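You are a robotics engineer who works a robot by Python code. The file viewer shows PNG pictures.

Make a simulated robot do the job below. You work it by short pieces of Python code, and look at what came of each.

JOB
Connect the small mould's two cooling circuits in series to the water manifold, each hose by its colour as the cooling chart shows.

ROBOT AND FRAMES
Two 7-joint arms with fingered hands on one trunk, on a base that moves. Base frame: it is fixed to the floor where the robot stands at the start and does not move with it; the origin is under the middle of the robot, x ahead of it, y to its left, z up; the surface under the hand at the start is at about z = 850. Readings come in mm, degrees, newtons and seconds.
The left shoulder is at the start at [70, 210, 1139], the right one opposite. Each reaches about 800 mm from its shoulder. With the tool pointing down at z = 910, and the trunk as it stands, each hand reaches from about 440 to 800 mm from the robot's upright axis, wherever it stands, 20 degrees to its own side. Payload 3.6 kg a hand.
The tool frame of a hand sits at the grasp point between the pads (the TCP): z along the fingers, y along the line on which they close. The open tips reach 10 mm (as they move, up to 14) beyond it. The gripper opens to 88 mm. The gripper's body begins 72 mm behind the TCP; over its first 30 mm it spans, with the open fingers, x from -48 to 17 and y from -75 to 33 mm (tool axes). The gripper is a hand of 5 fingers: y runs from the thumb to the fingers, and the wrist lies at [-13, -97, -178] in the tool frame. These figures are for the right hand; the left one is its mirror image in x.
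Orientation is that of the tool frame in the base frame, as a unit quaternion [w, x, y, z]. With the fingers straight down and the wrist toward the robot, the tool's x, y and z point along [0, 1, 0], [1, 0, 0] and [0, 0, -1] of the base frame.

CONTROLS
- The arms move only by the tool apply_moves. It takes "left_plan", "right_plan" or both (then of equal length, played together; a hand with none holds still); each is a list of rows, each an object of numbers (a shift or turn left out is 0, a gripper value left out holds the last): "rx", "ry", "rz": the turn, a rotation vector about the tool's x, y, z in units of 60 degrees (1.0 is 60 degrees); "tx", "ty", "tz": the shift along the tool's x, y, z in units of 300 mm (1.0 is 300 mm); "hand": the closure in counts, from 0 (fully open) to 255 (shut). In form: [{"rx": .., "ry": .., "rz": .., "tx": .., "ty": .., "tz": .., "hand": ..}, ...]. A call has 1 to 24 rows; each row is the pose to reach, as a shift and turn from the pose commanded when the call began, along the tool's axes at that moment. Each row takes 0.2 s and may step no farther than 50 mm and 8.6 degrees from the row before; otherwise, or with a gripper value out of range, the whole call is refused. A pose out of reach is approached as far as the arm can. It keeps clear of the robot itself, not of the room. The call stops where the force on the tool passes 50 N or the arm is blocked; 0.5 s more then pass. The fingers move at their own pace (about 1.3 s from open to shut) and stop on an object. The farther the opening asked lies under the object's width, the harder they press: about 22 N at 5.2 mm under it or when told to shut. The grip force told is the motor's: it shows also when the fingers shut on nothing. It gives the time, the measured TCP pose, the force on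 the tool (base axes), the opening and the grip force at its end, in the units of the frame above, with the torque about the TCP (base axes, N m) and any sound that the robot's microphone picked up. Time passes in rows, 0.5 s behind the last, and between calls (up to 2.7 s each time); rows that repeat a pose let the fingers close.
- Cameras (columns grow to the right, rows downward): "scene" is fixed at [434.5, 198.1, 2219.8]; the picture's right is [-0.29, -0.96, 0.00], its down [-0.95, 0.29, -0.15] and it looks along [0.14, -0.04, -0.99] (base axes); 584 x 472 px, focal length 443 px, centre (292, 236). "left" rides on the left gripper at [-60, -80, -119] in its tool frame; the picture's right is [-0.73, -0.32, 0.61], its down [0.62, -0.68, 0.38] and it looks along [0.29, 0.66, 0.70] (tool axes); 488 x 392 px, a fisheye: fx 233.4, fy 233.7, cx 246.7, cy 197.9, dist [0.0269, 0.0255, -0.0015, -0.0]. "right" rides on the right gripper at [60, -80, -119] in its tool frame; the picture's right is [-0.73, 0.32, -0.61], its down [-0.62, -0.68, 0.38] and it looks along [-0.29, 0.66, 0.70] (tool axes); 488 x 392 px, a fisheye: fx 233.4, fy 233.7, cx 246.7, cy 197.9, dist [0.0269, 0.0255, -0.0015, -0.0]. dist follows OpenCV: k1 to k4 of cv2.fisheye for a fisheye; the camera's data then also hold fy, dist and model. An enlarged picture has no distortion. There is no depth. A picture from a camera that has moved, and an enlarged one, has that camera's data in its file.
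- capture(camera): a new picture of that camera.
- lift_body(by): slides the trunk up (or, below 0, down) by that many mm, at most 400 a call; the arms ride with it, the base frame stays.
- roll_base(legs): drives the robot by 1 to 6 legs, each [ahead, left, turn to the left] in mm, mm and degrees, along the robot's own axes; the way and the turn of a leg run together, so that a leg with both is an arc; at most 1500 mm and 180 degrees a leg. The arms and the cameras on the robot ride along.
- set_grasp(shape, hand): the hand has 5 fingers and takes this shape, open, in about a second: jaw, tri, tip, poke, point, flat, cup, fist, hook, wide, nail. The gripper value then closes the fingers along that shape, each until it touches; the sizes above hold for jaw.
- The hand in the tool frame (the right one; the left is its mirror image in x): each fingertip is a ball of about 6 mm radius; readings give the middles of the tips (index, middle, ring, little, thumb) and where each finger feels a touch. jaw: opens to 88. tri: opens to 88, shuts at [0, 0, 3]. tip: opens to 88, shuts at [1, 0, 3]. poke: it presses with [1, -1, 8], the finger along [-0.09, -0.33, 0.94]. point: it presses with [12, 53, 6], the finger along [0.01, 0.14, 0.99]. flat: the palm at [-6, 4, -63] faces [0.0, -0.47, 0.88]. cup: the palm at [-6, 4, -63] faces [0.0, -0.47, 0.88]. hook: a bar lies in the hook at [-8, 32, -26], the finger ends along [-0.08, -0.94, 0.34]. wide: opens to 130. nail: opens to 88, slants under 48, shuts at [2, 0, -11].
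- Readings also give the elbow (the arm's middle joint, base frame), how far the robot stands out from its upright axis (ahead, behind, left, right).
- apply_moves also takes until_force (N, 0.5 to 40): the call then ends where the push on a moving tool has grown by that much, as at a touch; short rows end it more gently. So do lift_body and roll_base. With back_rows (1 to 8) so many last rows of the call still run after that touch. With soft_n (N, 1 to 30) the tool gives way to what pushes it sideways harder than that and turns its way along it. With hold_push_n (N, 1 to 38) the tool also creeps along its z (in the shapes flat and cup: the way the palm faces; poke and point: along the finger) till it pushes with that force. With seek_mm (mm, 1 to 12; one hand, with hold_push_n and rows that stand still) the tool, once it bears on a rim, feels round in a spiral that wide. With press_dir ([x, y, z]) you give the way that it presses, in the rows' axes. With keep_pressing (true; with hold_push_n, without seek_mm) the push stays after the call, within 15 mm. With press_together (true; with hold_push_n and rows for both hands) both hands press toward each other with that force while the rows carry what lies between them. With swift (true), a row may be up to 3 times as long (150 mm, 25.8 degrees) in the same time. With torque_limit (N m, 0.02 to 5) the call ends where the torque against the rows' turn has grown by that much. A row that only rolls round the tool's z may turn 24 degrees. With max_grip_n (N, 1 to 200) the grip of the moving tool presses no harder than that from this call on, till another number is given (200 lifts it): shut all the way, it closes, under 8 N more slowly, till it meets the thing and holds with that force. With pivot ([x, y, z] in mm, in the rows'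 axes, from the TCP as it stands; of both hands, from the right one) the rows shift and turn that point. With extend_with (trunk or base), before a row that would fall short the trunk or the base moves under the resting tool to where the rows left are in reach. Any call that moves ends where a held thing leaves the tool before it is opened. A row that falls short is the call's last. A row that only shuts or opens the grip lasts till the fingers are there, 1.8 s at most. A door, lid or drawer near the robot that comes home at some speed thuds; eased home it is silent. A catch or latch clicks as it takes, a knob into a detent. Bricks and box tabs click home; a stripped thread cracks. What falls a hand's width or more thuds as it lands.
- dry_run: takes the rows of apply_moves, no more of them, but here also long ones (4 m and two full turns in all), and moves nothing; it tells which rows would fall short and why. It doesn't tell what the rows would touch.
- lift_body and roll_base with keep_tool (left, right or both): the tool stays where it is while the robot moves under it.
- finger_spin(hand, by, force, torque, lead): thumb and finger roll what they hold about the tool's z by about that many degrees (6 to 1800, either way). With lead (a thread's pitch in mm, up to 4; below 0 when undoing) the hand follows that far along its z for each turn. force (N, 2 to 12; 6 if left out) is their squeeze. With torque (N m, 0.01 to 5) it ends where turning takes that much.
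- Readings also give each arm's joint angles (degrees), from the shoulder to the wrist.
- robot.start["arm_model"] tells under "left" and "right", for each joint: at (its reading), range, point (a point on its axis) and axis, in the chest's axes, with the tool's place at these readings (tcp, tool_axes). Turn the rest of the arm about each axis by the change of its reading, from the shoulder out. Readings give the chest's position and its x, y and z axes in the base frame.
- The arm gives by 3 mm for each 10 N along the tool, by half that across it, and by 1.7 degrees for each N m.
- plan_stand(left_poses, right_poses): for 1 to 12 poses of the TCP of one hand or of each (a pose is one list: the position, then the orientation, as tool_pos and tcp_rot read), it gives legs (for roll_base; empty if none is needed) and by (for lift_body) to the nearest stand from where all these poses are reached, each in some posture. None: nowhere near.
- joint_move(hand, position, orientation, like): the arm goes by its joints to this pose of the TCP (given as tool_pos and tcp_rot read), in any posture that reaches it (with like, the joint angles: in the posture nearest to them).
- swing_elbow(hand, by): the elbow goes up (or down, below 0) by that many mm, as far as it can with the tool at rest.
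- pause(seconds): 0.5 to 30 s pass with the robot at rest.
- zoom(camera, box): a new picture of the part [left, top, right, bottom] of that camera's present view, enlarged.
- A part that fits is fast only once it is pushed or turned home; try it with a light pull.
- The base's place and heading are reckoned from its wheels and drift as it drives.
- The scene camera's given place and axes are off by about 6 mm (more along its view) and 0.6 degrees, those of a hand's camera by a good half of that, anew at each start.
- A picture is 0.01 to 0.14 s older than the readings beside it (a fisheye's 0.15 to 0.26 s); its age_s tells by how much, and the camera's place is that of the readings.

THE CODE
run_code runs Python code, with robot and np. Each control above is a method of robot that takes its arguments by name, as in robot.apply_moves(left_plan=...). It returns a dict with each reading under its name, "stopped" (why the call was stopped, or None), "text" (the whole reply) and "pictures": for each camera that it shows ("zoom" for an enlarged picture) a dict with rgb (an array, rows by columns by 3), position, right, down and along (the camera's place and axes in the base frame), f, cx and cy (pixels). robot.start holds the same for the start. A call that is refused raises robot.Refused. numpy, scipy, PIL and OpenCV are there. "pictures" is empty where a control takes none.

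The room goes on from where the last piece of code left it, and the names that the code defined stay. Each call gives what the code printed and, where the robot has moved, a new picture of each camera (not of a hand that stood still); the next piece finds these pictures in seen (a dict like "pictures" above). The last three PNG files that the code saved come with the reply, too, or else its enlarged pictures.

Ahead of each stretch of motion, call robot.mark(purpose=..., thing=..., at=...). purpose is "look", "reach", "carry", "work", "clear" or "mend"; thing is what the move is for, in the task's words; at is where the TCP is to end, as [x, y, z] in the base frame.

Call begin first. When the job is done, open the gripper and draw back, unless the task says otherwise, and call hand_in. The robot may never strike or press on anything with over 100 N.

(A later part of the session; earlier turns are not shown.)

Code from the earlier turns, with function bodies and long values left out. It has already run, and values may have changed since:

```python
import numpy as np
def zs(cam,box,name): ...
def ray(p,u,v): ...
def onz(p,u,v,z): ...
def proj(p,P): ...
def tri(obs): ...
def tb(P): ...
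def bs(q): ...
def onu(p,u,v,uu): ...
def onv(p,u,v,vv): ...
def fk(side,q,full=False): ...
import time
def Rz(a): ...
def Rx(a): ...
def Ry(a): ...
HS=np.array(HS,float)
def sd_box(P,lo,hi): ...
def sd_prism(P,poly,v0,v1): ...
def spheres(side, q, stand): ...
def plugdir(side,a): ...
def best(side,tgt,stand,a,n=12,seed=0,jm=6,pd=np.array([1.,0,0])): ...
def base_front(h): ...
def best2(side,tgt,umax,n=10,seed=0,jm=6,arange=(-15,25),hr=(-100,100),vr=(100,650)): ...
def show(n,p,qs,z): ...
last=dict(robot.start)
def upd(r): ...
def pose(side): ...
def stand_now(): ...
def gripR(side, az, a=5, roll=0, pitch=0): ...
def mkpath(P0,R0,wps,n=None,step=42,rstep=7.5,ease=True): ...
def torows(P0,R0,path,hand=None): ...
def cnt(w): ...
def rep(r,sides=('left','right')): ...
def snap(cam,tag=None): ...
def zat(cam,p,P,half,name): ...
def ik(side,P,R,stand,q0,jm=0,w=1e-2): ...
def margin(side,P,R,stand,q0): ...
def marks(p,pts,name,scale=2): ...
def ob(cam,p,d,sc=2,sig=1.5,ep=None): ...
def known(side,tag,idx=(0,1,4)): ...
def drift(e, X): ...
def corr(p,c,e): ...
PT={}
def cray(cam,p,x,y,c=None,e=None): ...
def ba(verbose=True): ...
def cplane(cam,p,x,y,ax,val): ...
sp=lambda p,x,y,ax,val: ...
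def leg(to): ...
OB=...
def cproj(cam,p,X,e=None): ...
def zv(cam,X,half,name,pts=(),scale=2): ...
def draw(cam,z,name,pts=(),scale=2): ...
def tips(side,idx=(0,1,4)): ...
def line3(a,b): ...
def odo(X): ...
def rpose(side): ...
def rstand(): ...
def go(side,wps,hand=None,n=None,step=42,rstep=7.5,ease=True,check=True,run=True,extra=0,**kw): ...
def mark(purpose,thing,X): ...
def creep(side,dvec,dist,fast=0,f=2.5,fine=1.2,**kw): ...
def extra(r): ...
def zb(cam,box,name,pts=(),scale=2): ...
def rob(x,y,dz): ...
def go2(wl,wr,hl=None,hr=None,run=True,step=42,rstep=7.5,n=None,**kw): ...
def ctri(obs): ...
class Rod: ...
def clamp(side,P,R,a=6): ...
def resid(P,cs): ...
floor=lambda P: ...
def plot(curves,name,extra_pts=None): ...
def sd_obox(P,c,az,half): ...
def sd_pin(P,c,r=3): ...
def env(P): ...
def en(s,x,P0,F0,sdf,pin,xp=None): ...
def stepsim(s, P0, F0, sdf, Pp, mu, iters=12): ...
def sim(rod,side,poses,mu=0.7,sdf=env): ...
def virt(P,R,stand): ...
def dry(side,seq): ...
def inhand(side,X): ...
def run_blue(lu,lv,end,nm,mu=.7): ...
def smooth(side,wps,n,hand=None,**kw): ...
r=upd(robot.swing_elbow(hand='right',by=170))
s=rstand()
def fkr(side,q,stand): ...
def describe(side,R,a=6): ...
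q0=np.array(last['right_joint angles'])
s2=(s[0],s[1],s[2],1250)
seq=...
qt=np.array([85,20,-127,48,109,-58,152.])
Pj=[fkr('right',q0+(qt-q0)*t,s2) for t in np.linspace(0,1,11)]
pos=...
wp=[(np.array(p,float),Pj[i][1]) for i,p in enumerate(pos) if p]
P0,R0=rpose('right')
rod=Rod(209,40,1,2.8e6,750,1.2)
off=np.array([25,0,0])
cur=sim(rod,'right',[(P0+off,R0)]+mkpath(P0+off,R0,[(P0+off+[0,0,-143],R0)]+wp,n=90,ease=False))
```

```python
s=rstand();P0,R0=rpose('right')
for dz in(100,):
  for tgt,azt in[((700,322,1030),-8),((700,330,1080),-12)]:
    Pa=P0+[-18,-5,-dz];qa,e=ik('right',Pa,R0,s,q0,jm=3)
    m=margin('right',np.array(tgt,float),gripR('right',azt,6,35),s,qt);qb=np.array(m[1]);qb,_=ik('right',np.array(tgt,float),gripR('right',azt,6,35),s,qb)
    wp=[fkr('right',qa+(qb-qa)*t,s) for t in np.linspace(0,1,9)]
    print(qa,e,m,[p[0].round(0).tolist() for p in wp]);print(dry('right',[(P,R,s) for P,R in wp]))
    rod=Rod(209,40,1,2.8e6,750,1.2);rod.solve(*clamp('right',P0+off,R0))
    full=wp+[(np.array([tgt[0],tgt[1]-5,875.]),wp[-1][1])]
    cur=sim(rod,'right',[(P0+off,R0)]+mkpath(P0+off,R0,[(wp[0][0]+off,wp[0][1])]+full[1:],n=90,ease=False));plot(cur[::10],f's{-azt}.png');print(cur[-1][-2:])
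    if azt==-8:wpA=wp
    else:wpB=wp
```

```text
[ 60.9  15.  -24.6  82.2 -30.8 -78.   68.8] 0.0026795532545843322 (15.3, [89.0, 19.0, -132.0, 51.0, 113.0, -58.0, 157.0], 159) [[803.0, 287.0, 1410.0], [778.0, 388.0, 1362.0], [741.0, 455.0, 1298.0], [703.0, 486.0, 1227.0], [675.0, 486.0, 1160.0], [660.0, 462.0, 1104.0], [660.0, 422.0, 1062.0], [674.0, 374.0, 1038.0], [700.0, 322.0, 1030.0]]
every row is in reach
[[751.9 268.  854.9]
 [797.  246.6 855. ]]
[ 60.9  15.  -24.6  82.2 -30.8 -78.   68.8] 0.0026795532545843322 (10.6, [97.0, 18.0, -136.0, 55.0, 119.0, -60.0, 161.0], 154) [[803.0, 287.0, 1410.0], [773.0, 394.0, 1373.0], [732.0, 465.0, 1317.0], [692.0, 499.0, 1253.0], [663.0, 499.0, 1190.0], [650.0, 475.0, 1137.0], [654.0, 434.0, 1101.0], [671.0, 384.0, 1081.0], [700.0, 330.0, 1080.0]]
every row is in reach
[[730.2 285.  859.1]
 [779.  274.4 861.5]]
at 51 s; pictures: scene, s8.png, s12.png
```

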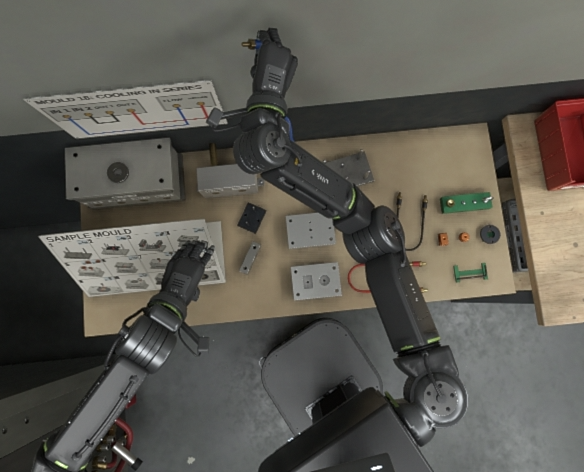

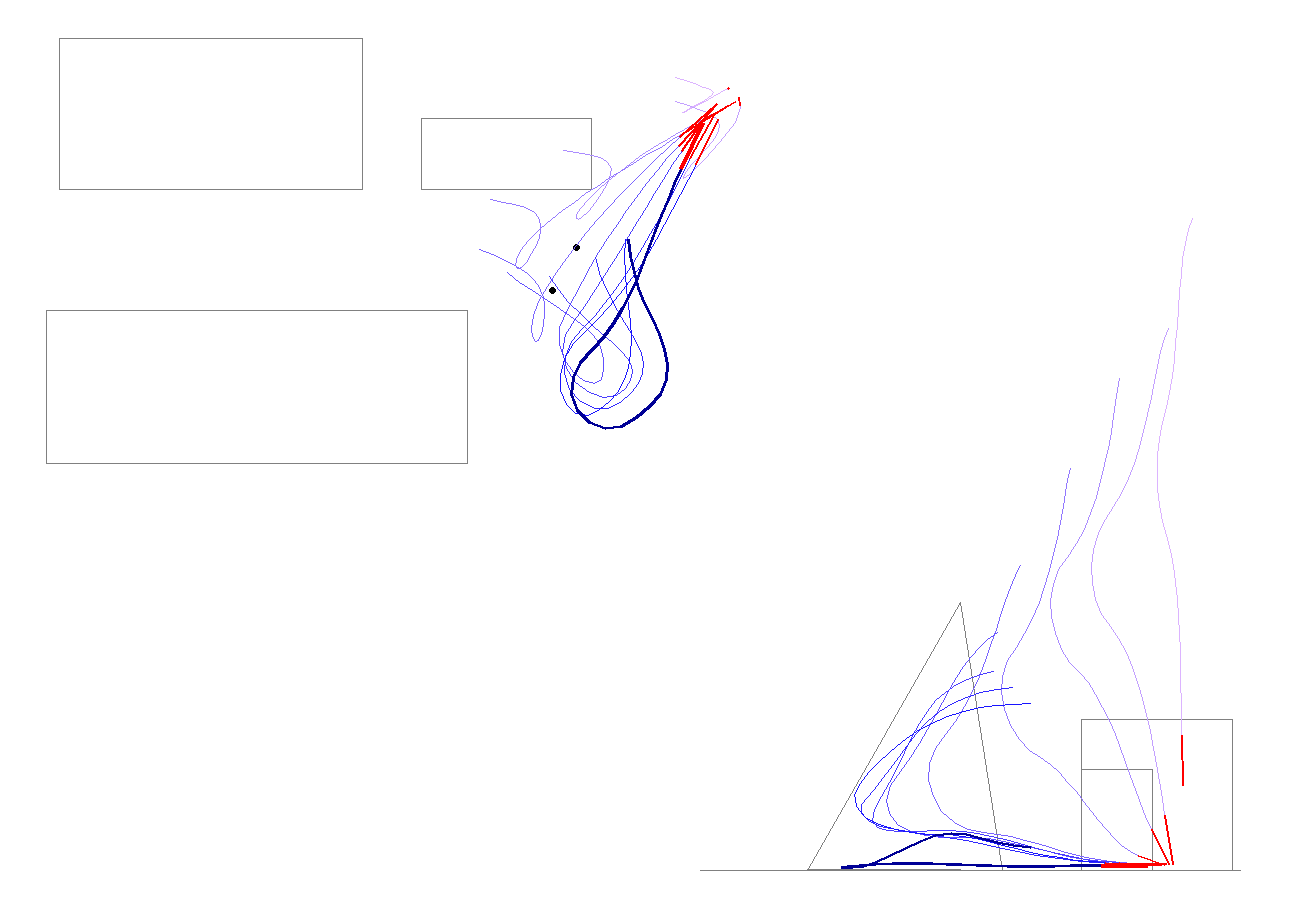

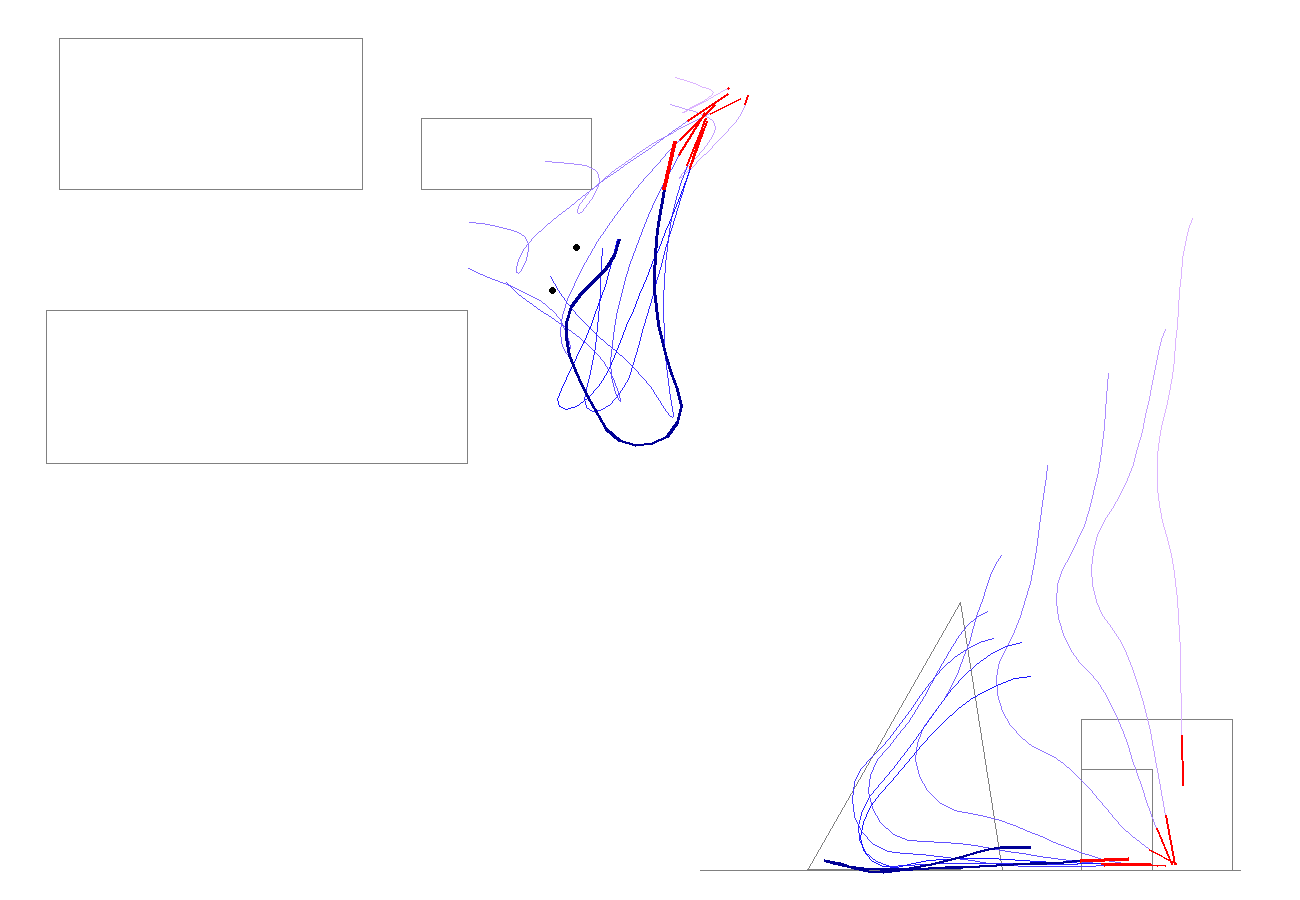

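```python
import itertools
good=[];t=time.time()
P0,R0=rpose('right')
for az1,ro1,pi1,az2,ro2,pi2 in itertools.product((80,100),(-30,-10),(0,25),(45,75),(5,25),(0,25)):
    wp=[(np.array([803,287,1410.]),gripR('right',78,6,-42,20)),(np.array([765,330,1280.]),gripR('right',az1,6,ro1,pi1)),(np.array([722,350,1150.]),gripR('right',az2,6,ro2,pi2)),(np.array([700,328,1060.]),gripR('right',-8,6,35))]
    rows=torows(P0,R0,mkpath(P0,R0,wp,n=24,ease=False));tx=robot.dry_run(right_plan=rows)['text'].split('\n')[0]
    if 'every' in tx:good.append((az1,ro1,pi1,az2,ro2,pi2))
    if time.time()-t>100:break
print(good,time.time()-t,tx)
```

```text
[(80, -30, 0, 75, 5, 25), (80, -30, 25, 75, 5, 25), (80, -30, 25, 75, 25, 25), (80, -10, 25, 45, 5, 0), (80, -10, 25, 45, 5, 25), (80, -10, 25, 45, 25, 0), (80, -10, 25, 45, 25, 25), (80, -10, 25, 75, 5, 0), (80, -10, 25, 75, 5, 25), (80, -10, 25, 75, 25, 0), (80, -10, 25, 75, 25, 25), (100, -30, 0, 45, 5, 0), (100, -30, 0, 45, 25, 0), (100, -30, 0, 45, 25, 25), (100, -30, 0, 75, 5, 0), (100, -30, 0, 75, 5, 25), (100, -30, 0, 75, 25, 0), (100, -30, 0, 75, 25, 25), (100, -30, 25, 45, 5, 0), (100, -30, 25, 45, 25, 0), (100, -30, 25, 45, 25, 25), (100, -30, 25, 75, 5, 0), (100, -30, 25, 75, 5, 25), (100, -30, 25, 75, 25, 0), (100, -30, 25, 75, 25, 25), (100, -10, 0, 45, 5, 0), (100, -10, 0, 45, 5, 25), (100, -10, 0, 45, 25, 0), (100, -10, 0, 45, 25, 25), (100, -10, 0, 75, 5, 0), (100, -10, 0, 75, 5, 25), (100, -10, 0, 75, 25, 0), (100, -10, 0, 75, 25, 25), (100, -10, 25, 45, 5, 0), (100, -10, 25, 45, 5, 25), (100, -10, 25, 45, 25, 0), (100, -10, 25, 45, 25, 25), (100, -10, 25, 75, 5, 0), (100, -10, 25, 75, 5, 25), (100, -10, 25, 75, 25, 0), (100, -10, 25, 75, 25, 25)] 18.806373834609985 every row is in reach
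at 51 s; pictures: scene
```

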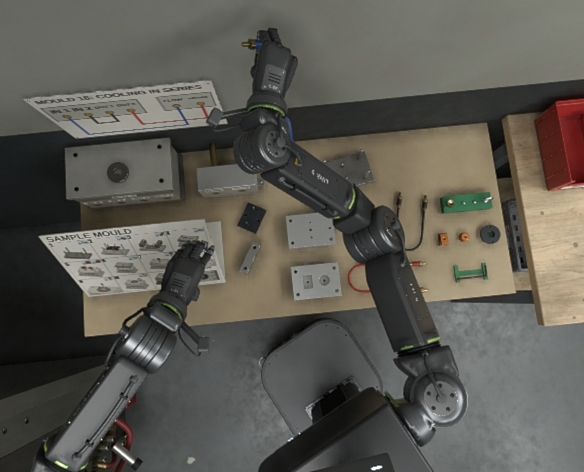

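```python
wp=[(np.array([803,287,1410.]),gripR('right',80,6,-40,20)),(np.array([765,330,1280.]),gripR('right',86,6,-12,20)),(np.array([722,350,1150.]),gripR('right',48,6,15,12)),(np.array([700,328,1060.]),gripR('right',-8,6,35))]
r=go('right',wp,n=24)
d1=zv('left',np.array([680,300,920.]),95,'d1.png');d2=zv('right',rpose('right')[0],55,'d2.png')
```

```text
t 56.1 stopped None stand [  35.   199.9   28.  1393.1]
right P [ 702.1  325.7 1059.6] F [ 0.2 -0.2  0.2] w 0.0 g 22.2 q [81.8, 25.6, -101.9, 56.0, 86.9, -73.0, 161.6]
 room [ 699.7  326.6 1059.6] ['right_touch: [[13.0, 12.3, 2.9], -, -, -, [-1.1, -0.4, 1.6]]']
at 56 s; pictures: scene, right, d1.png, d2.png
```

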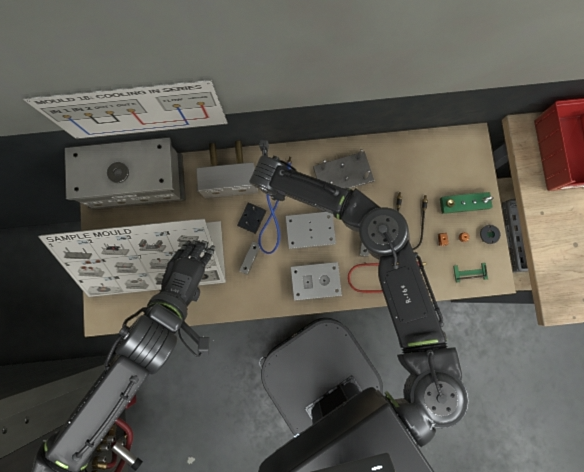

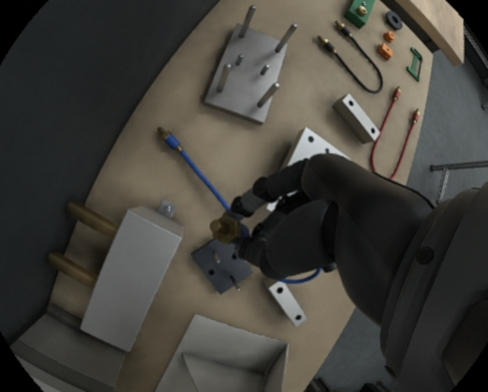

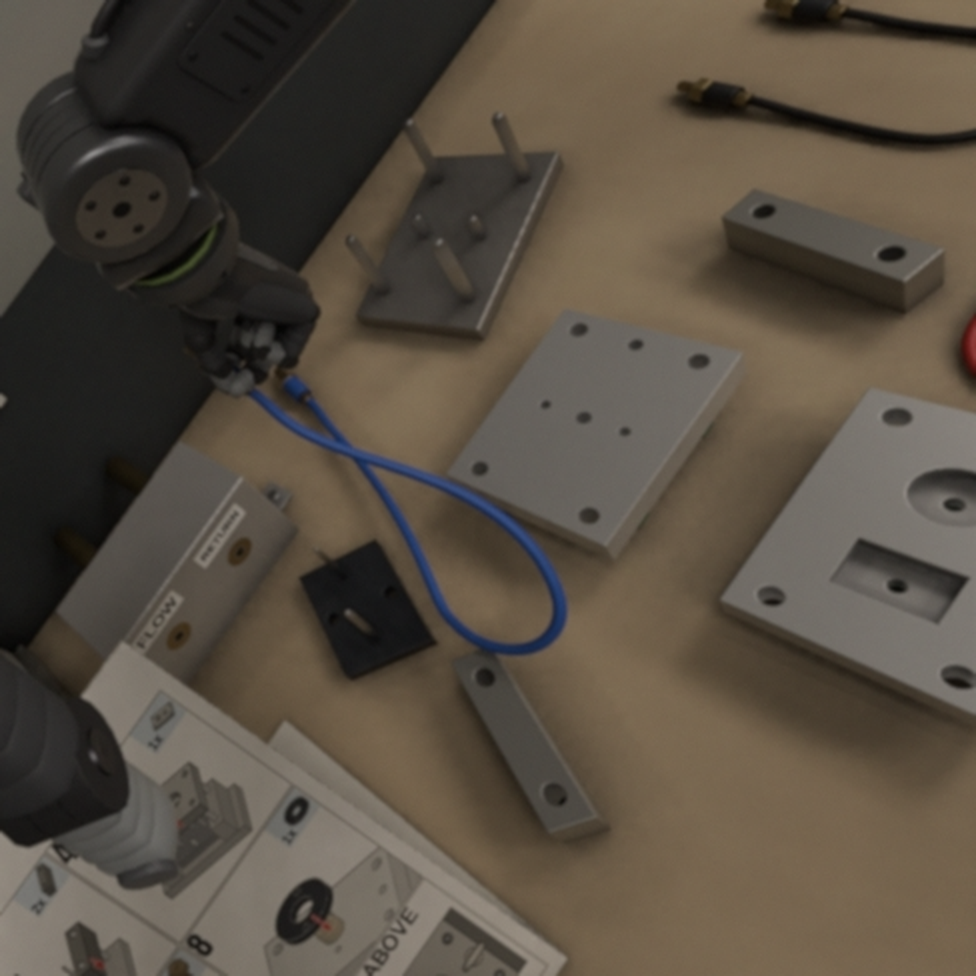

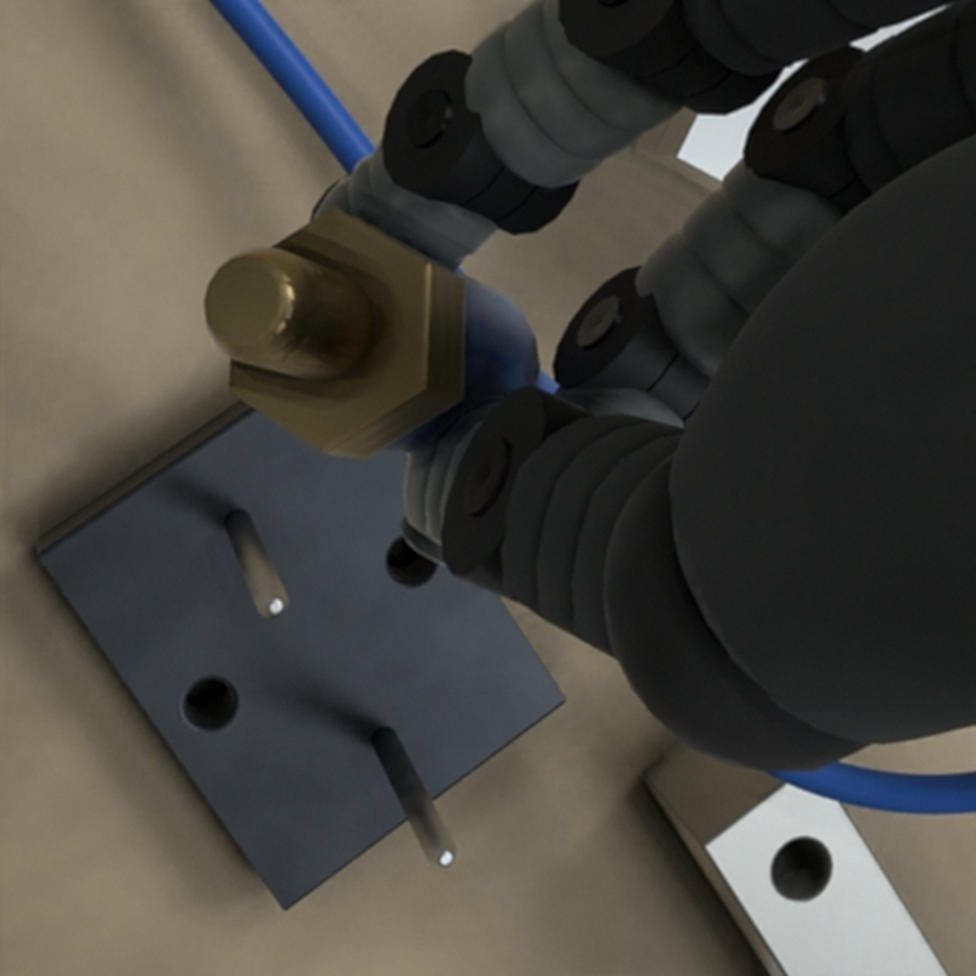

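```python
d3=zb('right',[110,270,310,392],'d3.png');d4=zb('right',[0,180,200,392],'d4.png');d5=zb('right',[400,60,488,240],'d5.png')
```

```text
at 56 s; pictures: d3.png, d4.png, d5.png
```

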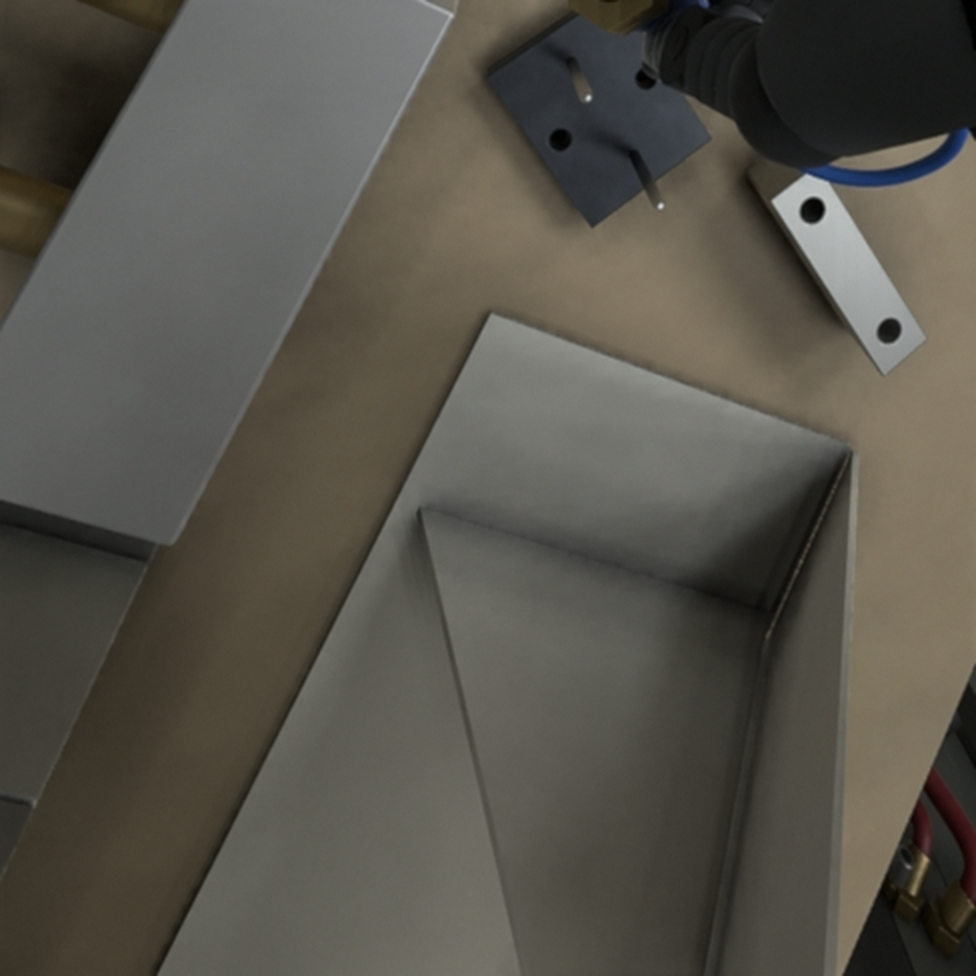

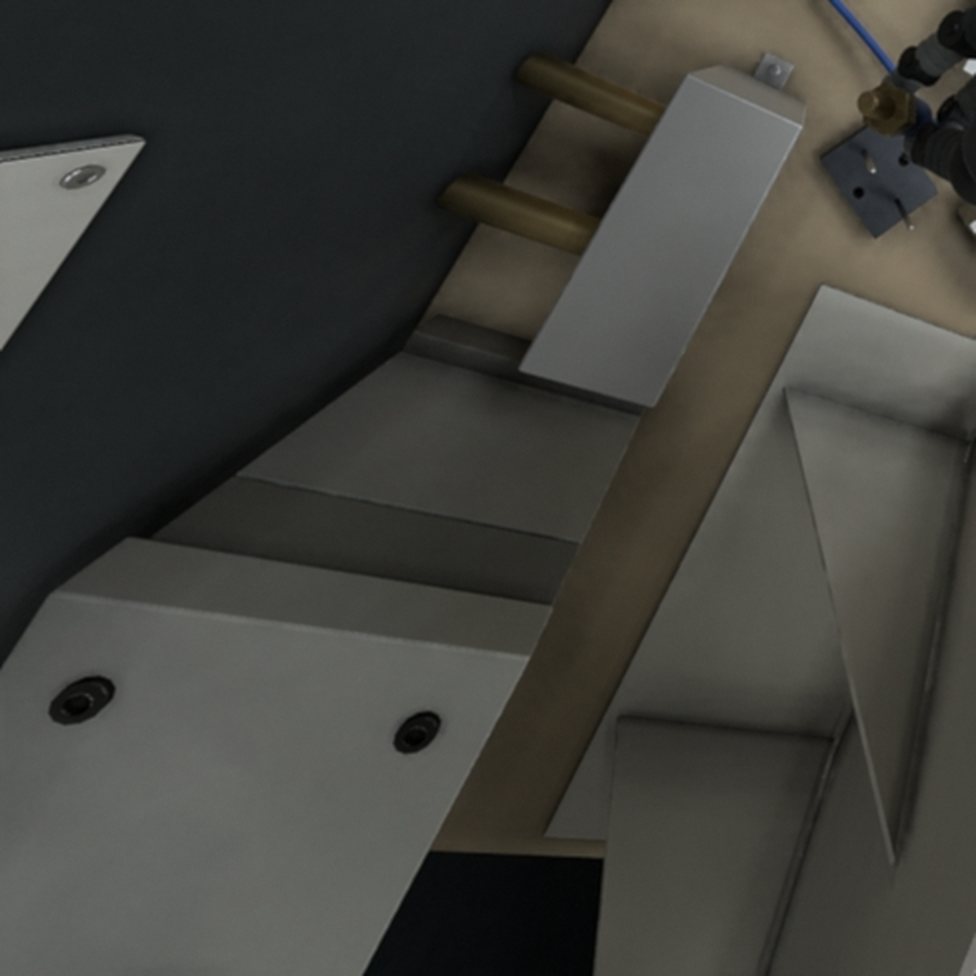

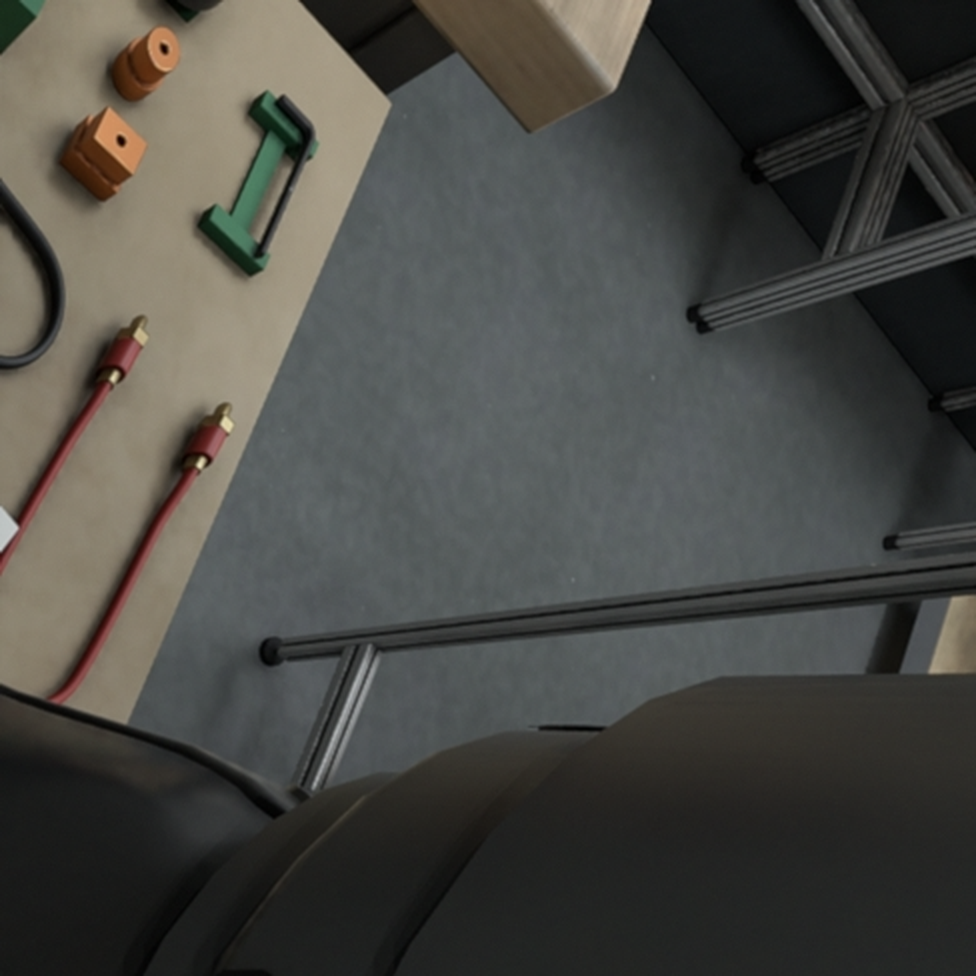

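```python
print('rib1',cplane('right',d3,421/2,509/2,2,853),cplane('right',d3,770/2,612/2,2,853),'rib2',cplane('right',d4,310,358,2,853),cplane('right',d4,417,368,2,853),'foot',cplane('right',d3,245,156.5,2,853))
v1=cplane('right',d3,421/2,509/2,2,853)[1];print('ribtop',cplane('right',d4,893/2,865/2,1,v1))
print('racks',[cplane('right',d5,x/2,y/2,2,0) for x,y in[(270,650),(697,318),(750,168),(888,543),(935,403)]])
r=upd(robot.lift_body(by=-172));rep(r);print(extra(r))
d6=zv('left',np.array([680,300,880.]),80,'d6.png');d7=zv('right',rpose('right')[0],110,'d7.png')
```

```text
rib1 [639.8 568.9 853. ] [465.  567.5 853. ] rib2 [638.9 820.7 853. ] [465.5 818.5 853. ] foot [651.7 485.7 853. ]
ribtop [ 581.9  568.9 1056.5]
racks [array([-897.1, -812.7,    0. ]), array([-1800.6, -2329.5,     0. ]), array([-1790.9, -2806.1,     0. ]), array([-2917.3, -2336. ,     0. ]), array([-2920.6, -2830.3,     0. ])]
t 59.1 stopped None stand [  35.2  200.    28.  1223. ]
left P [ 456.8  447.7 1200. ] F [ 0.2  0.4 -0.1] w 87.8 g 0.1 q [121.7, 40.7, -102.2, 112.4, 95.6, -45.7, 27.0]
right P [701.1 325.7 889.5] F [ 0.6 -0.2  0.6] w 0.0 g 22.4 q [81.5, 25.5, -101.6, 55.5, 86.8, -73.1, 161.2]
['right_touch: [[7.5, 14.2, 3.5], -, -, -, [-0.1, -0.2, 1.4]]']
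at 61 s; pictures: scene, right, left, d6.png, d7.png
```

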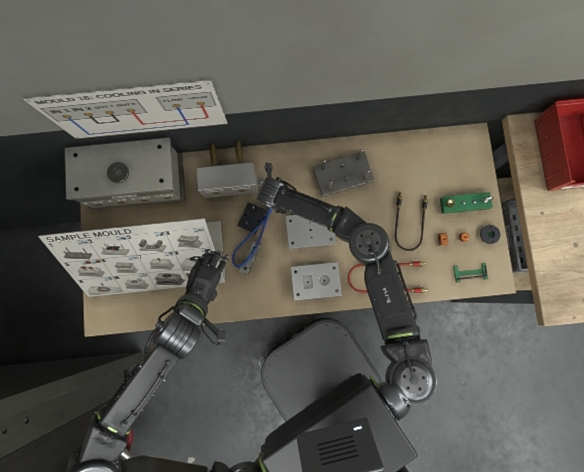

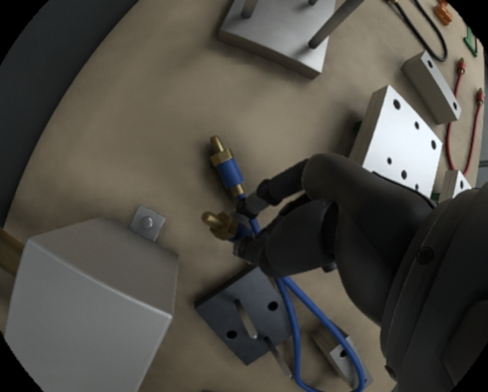

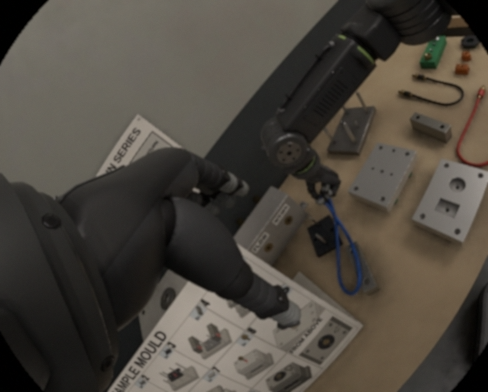

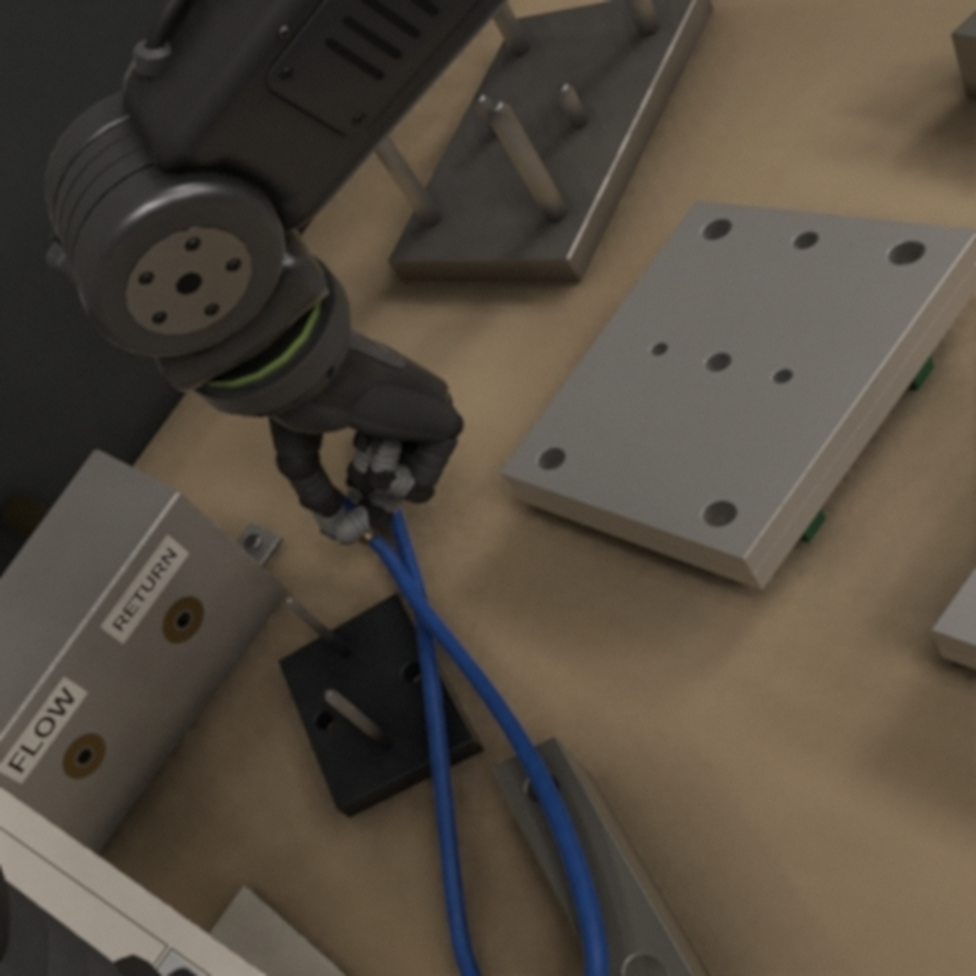

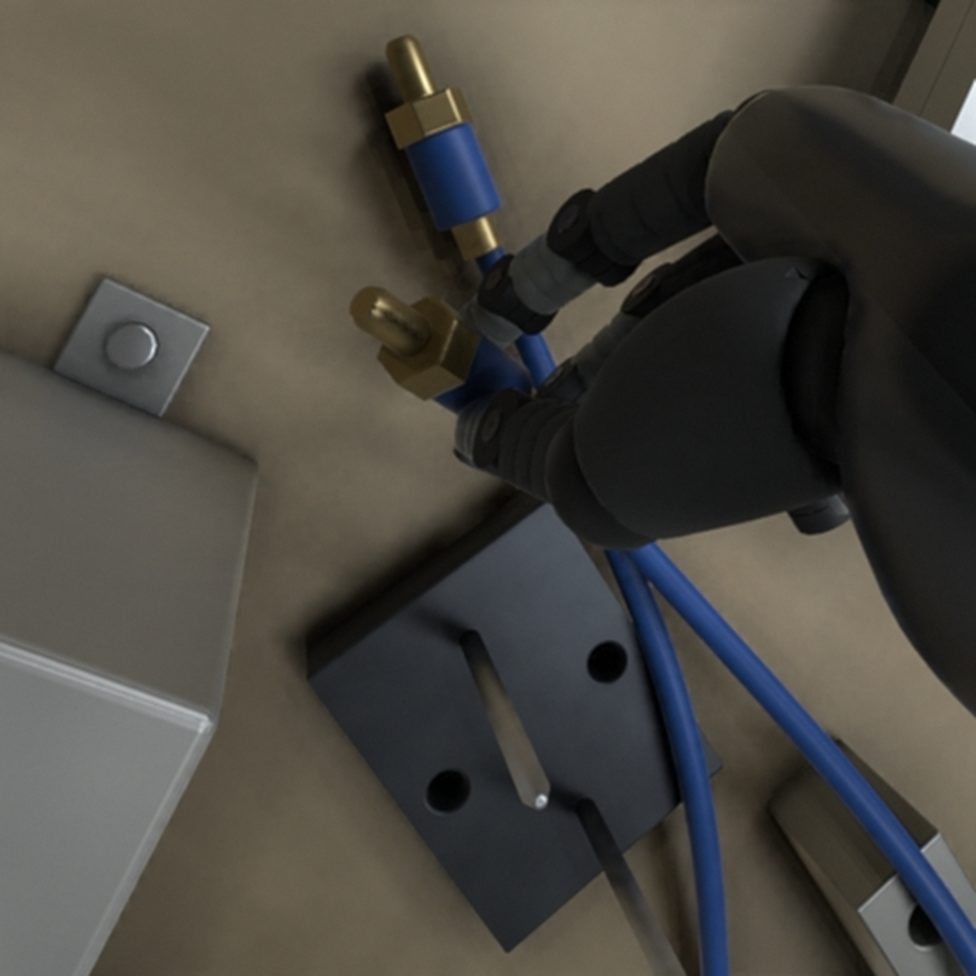

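```python
OB['card']=lambda P:np.minimum(sd_prism(P,[(455,850),(606,1121),(613,1118),(465,850)],483,904),np.minimum(*[sd_prism(P,[(460,850),(582,1057),(640,850)],v,v+4) for v in(566,818)]))
mark('mend','blue hose',[612,215,910])
P0,R0=rpose('right');R1_=gripR('right',-12,6,32)
r=go('right',[(np.array([685,305,935.]),R0),(np.array([625,230,945.]),R1_),(np.array([612,215,912.]),R1_)],step=25)
d8=zv('left',np.array([620,280,880.]),85,'d8.png')
```

```text
10 right hand would fall short: row 7, 8, 9, 10 (row 7: joint 3, 7 at its end (1 is at the shoulder); short by 19.0 mm and 1.0 degrees; another posture of the arm reaches the last pose; with extend_with the robot looks for a place from which the rows are in reach)
Traceback (most recent call last):
  File "code50", line 5, in <module>
    r=go('right',[(np.array([685,305,935.]),R0),(np.array([625,230,945.]),R1_),(np.array([612,215,912.]),R1_)],step=25)
  File "code21", line 30, in go
    if 'every row is in reach' not in t: raise RuntimeError('not in reach')
                                         ^^^^^^^^^^^^^^^^^^^^^^^^^^^^^^^^^^
RuntimeError: not in reach
at 62 s; pictures: scene
```

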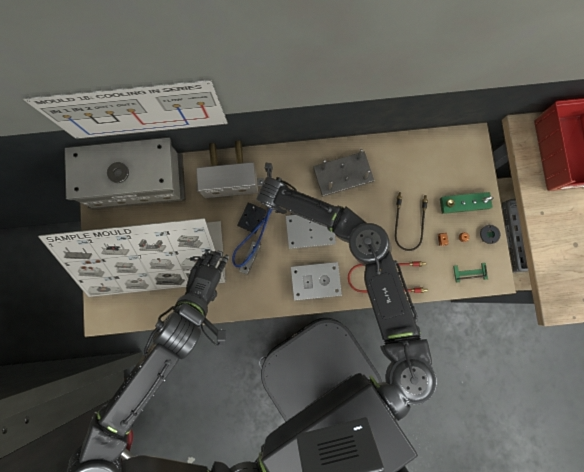

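```python
R1_=gripR('right',2,6,38)
r=go('right',[(np.array([685,305,935.]),R0),(np.array([625,230,945.]),R1_),(np.array([612,215,912.]),R1_)],step=25)
d8=zv('left',np.array([620,280,880.]),85,'d8.png')
```

```text
t 68.1 stopped None stand [  33.7  199.8   28.  1222.9]
right P [614.7 213.9 914. ] F [3.5 0.3 7.8] w 0.0 g 22.4 q [95.7, 54.5, -117.8, 100.9, 83.6, -64.1, 167.7]
 room [612.2 214.9 914. ] ['right_touch: [[8.0, 16.8, 7.1], -, -, -, [2.5, 2.0, 0.8]]']
at 69 s; pictures: scene, right, d8.png
```

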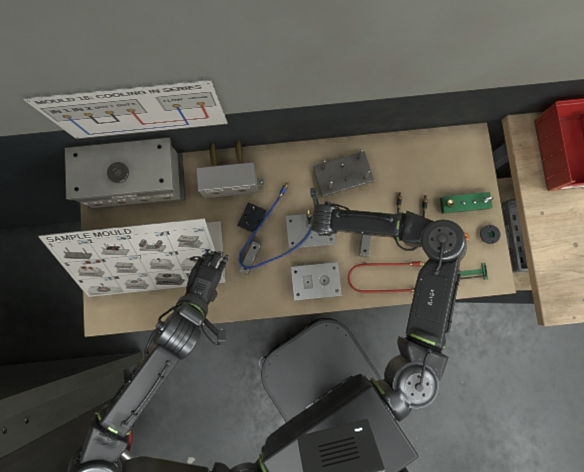

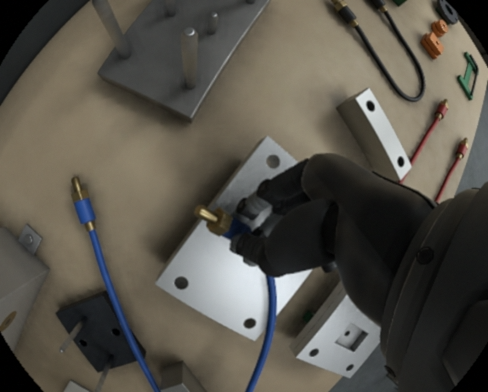

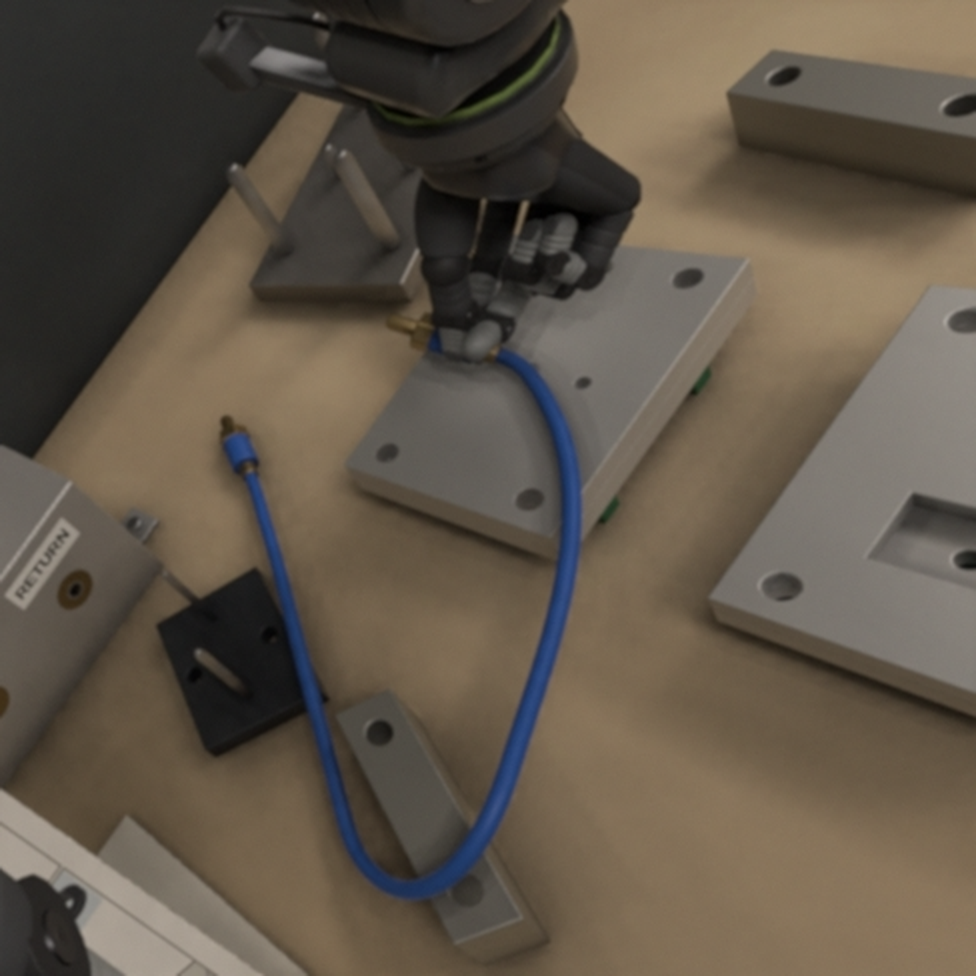

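```python
mark('clear','blue hose',rob(400,-180,-130))
P0,R0=rpose('right')
rows=torows(P0,R0,[(P0+[0,0,z],R0) for z in(2,3,3,4,10,25,50,75)],[215,180,150,130,125,125,125,125])
r=upd(robot.apply_moves(right_plan=rows));rep(r,('right',));print(extra(r))
d9=zv('scene',np.array([620,280,880.]),60,'d9.png')
s=rstand();P0,R0=rpose('right')
wp=[(np.array([570,190,1040.]),gripR('right',70,6,20)),(np.array([510,190,1080.]),gripR('right',135,6,0)),(rob(400,-200,-130),gripR('right',s[2]+160,6,-10))]
go('right',wp,run=False)
```

```text
t 73.5 stopped None stand [  35.   199.    28.  1224.6]
right P [614.2 215.4 985.7] F [ 0.7 -0.3  0.1] w 46.1 g 0.0 q [103.9, 56.5, -115.2, 104.1, 89.6, -72.7, 166.2]
["right joints allow a turn about the tool's z of: [60.0, -130.0]"]
Traceback (most recent call last):
  File "code52", line 9, in <module>
    go('right',wp,run=False)
    ~~^^^^^^^^^^^^^^^^^^^^^^
  File "code21", line 27, in go
    t=robot.dry_run(**{side+'_plan':rows})['text']
      ~~~~~~~~~~~~~^^^^^^^^^^^^^^^^^^^^^^^
Refused: the rows must be a list of 1 to 24 entries
at 74 s; pictures: scene, right, d9.png
```

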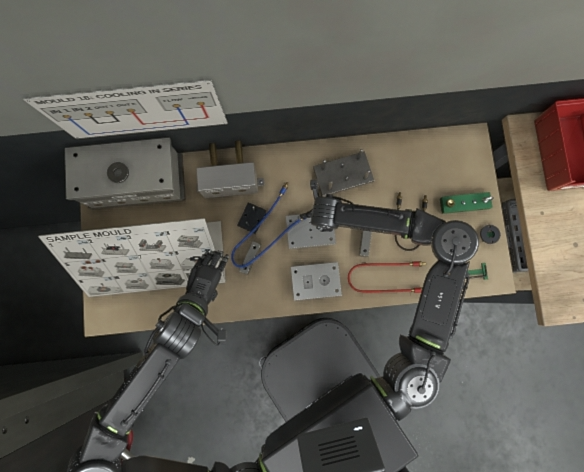

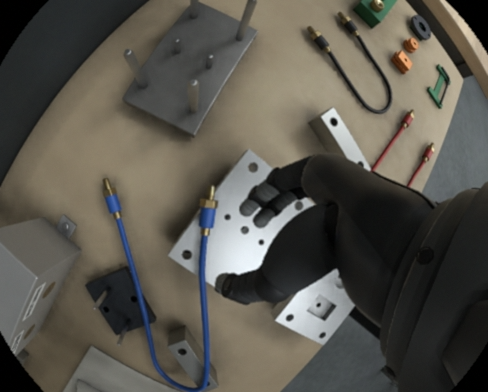

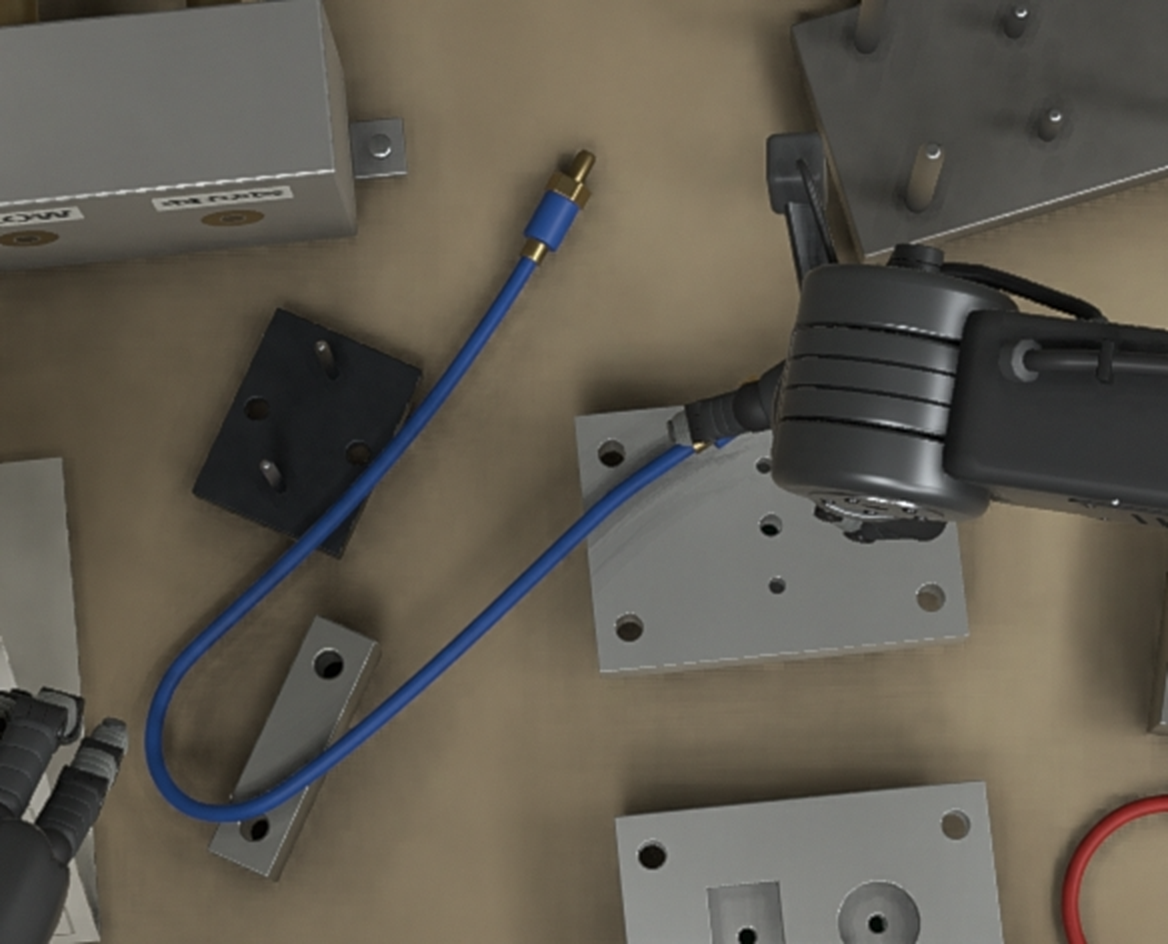

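```python
e1=zv('right',np.array([735,272,858.]),50,'e1.png');e2=zv('right',np.array([632,222,905.]),50,'e2.png');e3=zv('left',np.array([690,260,880.]),55,'e3.png')
for side in('left','right'):print(side,'elbow',last[side+'_elbow'])
wp=[(np.array([570,185,1040.]),gripR('right',65,6,22)),(np.array([520,190,1075.]),gripR('right',130,6,3)),(rob(400,-210,-130),gripR('right',s[2]+160,6,-12))]
P0,R0=rpose('right');rows=torows(P0,R0,mkpath(P0,R0,wp,n=18));print(robot.dry_run(right_plan=rows)['text'].split('\n')[0])
```

```text
left elbow [230.5, 642.4, 1351.4]
right elbow [447.8, -166.7, 1259.2]
right hand would fall short: row 17, 18 (row 17: joint 3, 7 at its end (1 is at the shoulder); short by 5.0 mm and 181.0 degrees; another posture of the arm reaches the last pose; with extend_with the robot looks for a place from which the rows are in reach)
at 74 s; pictures: scene, e1.png, e2.png, e3.png
```

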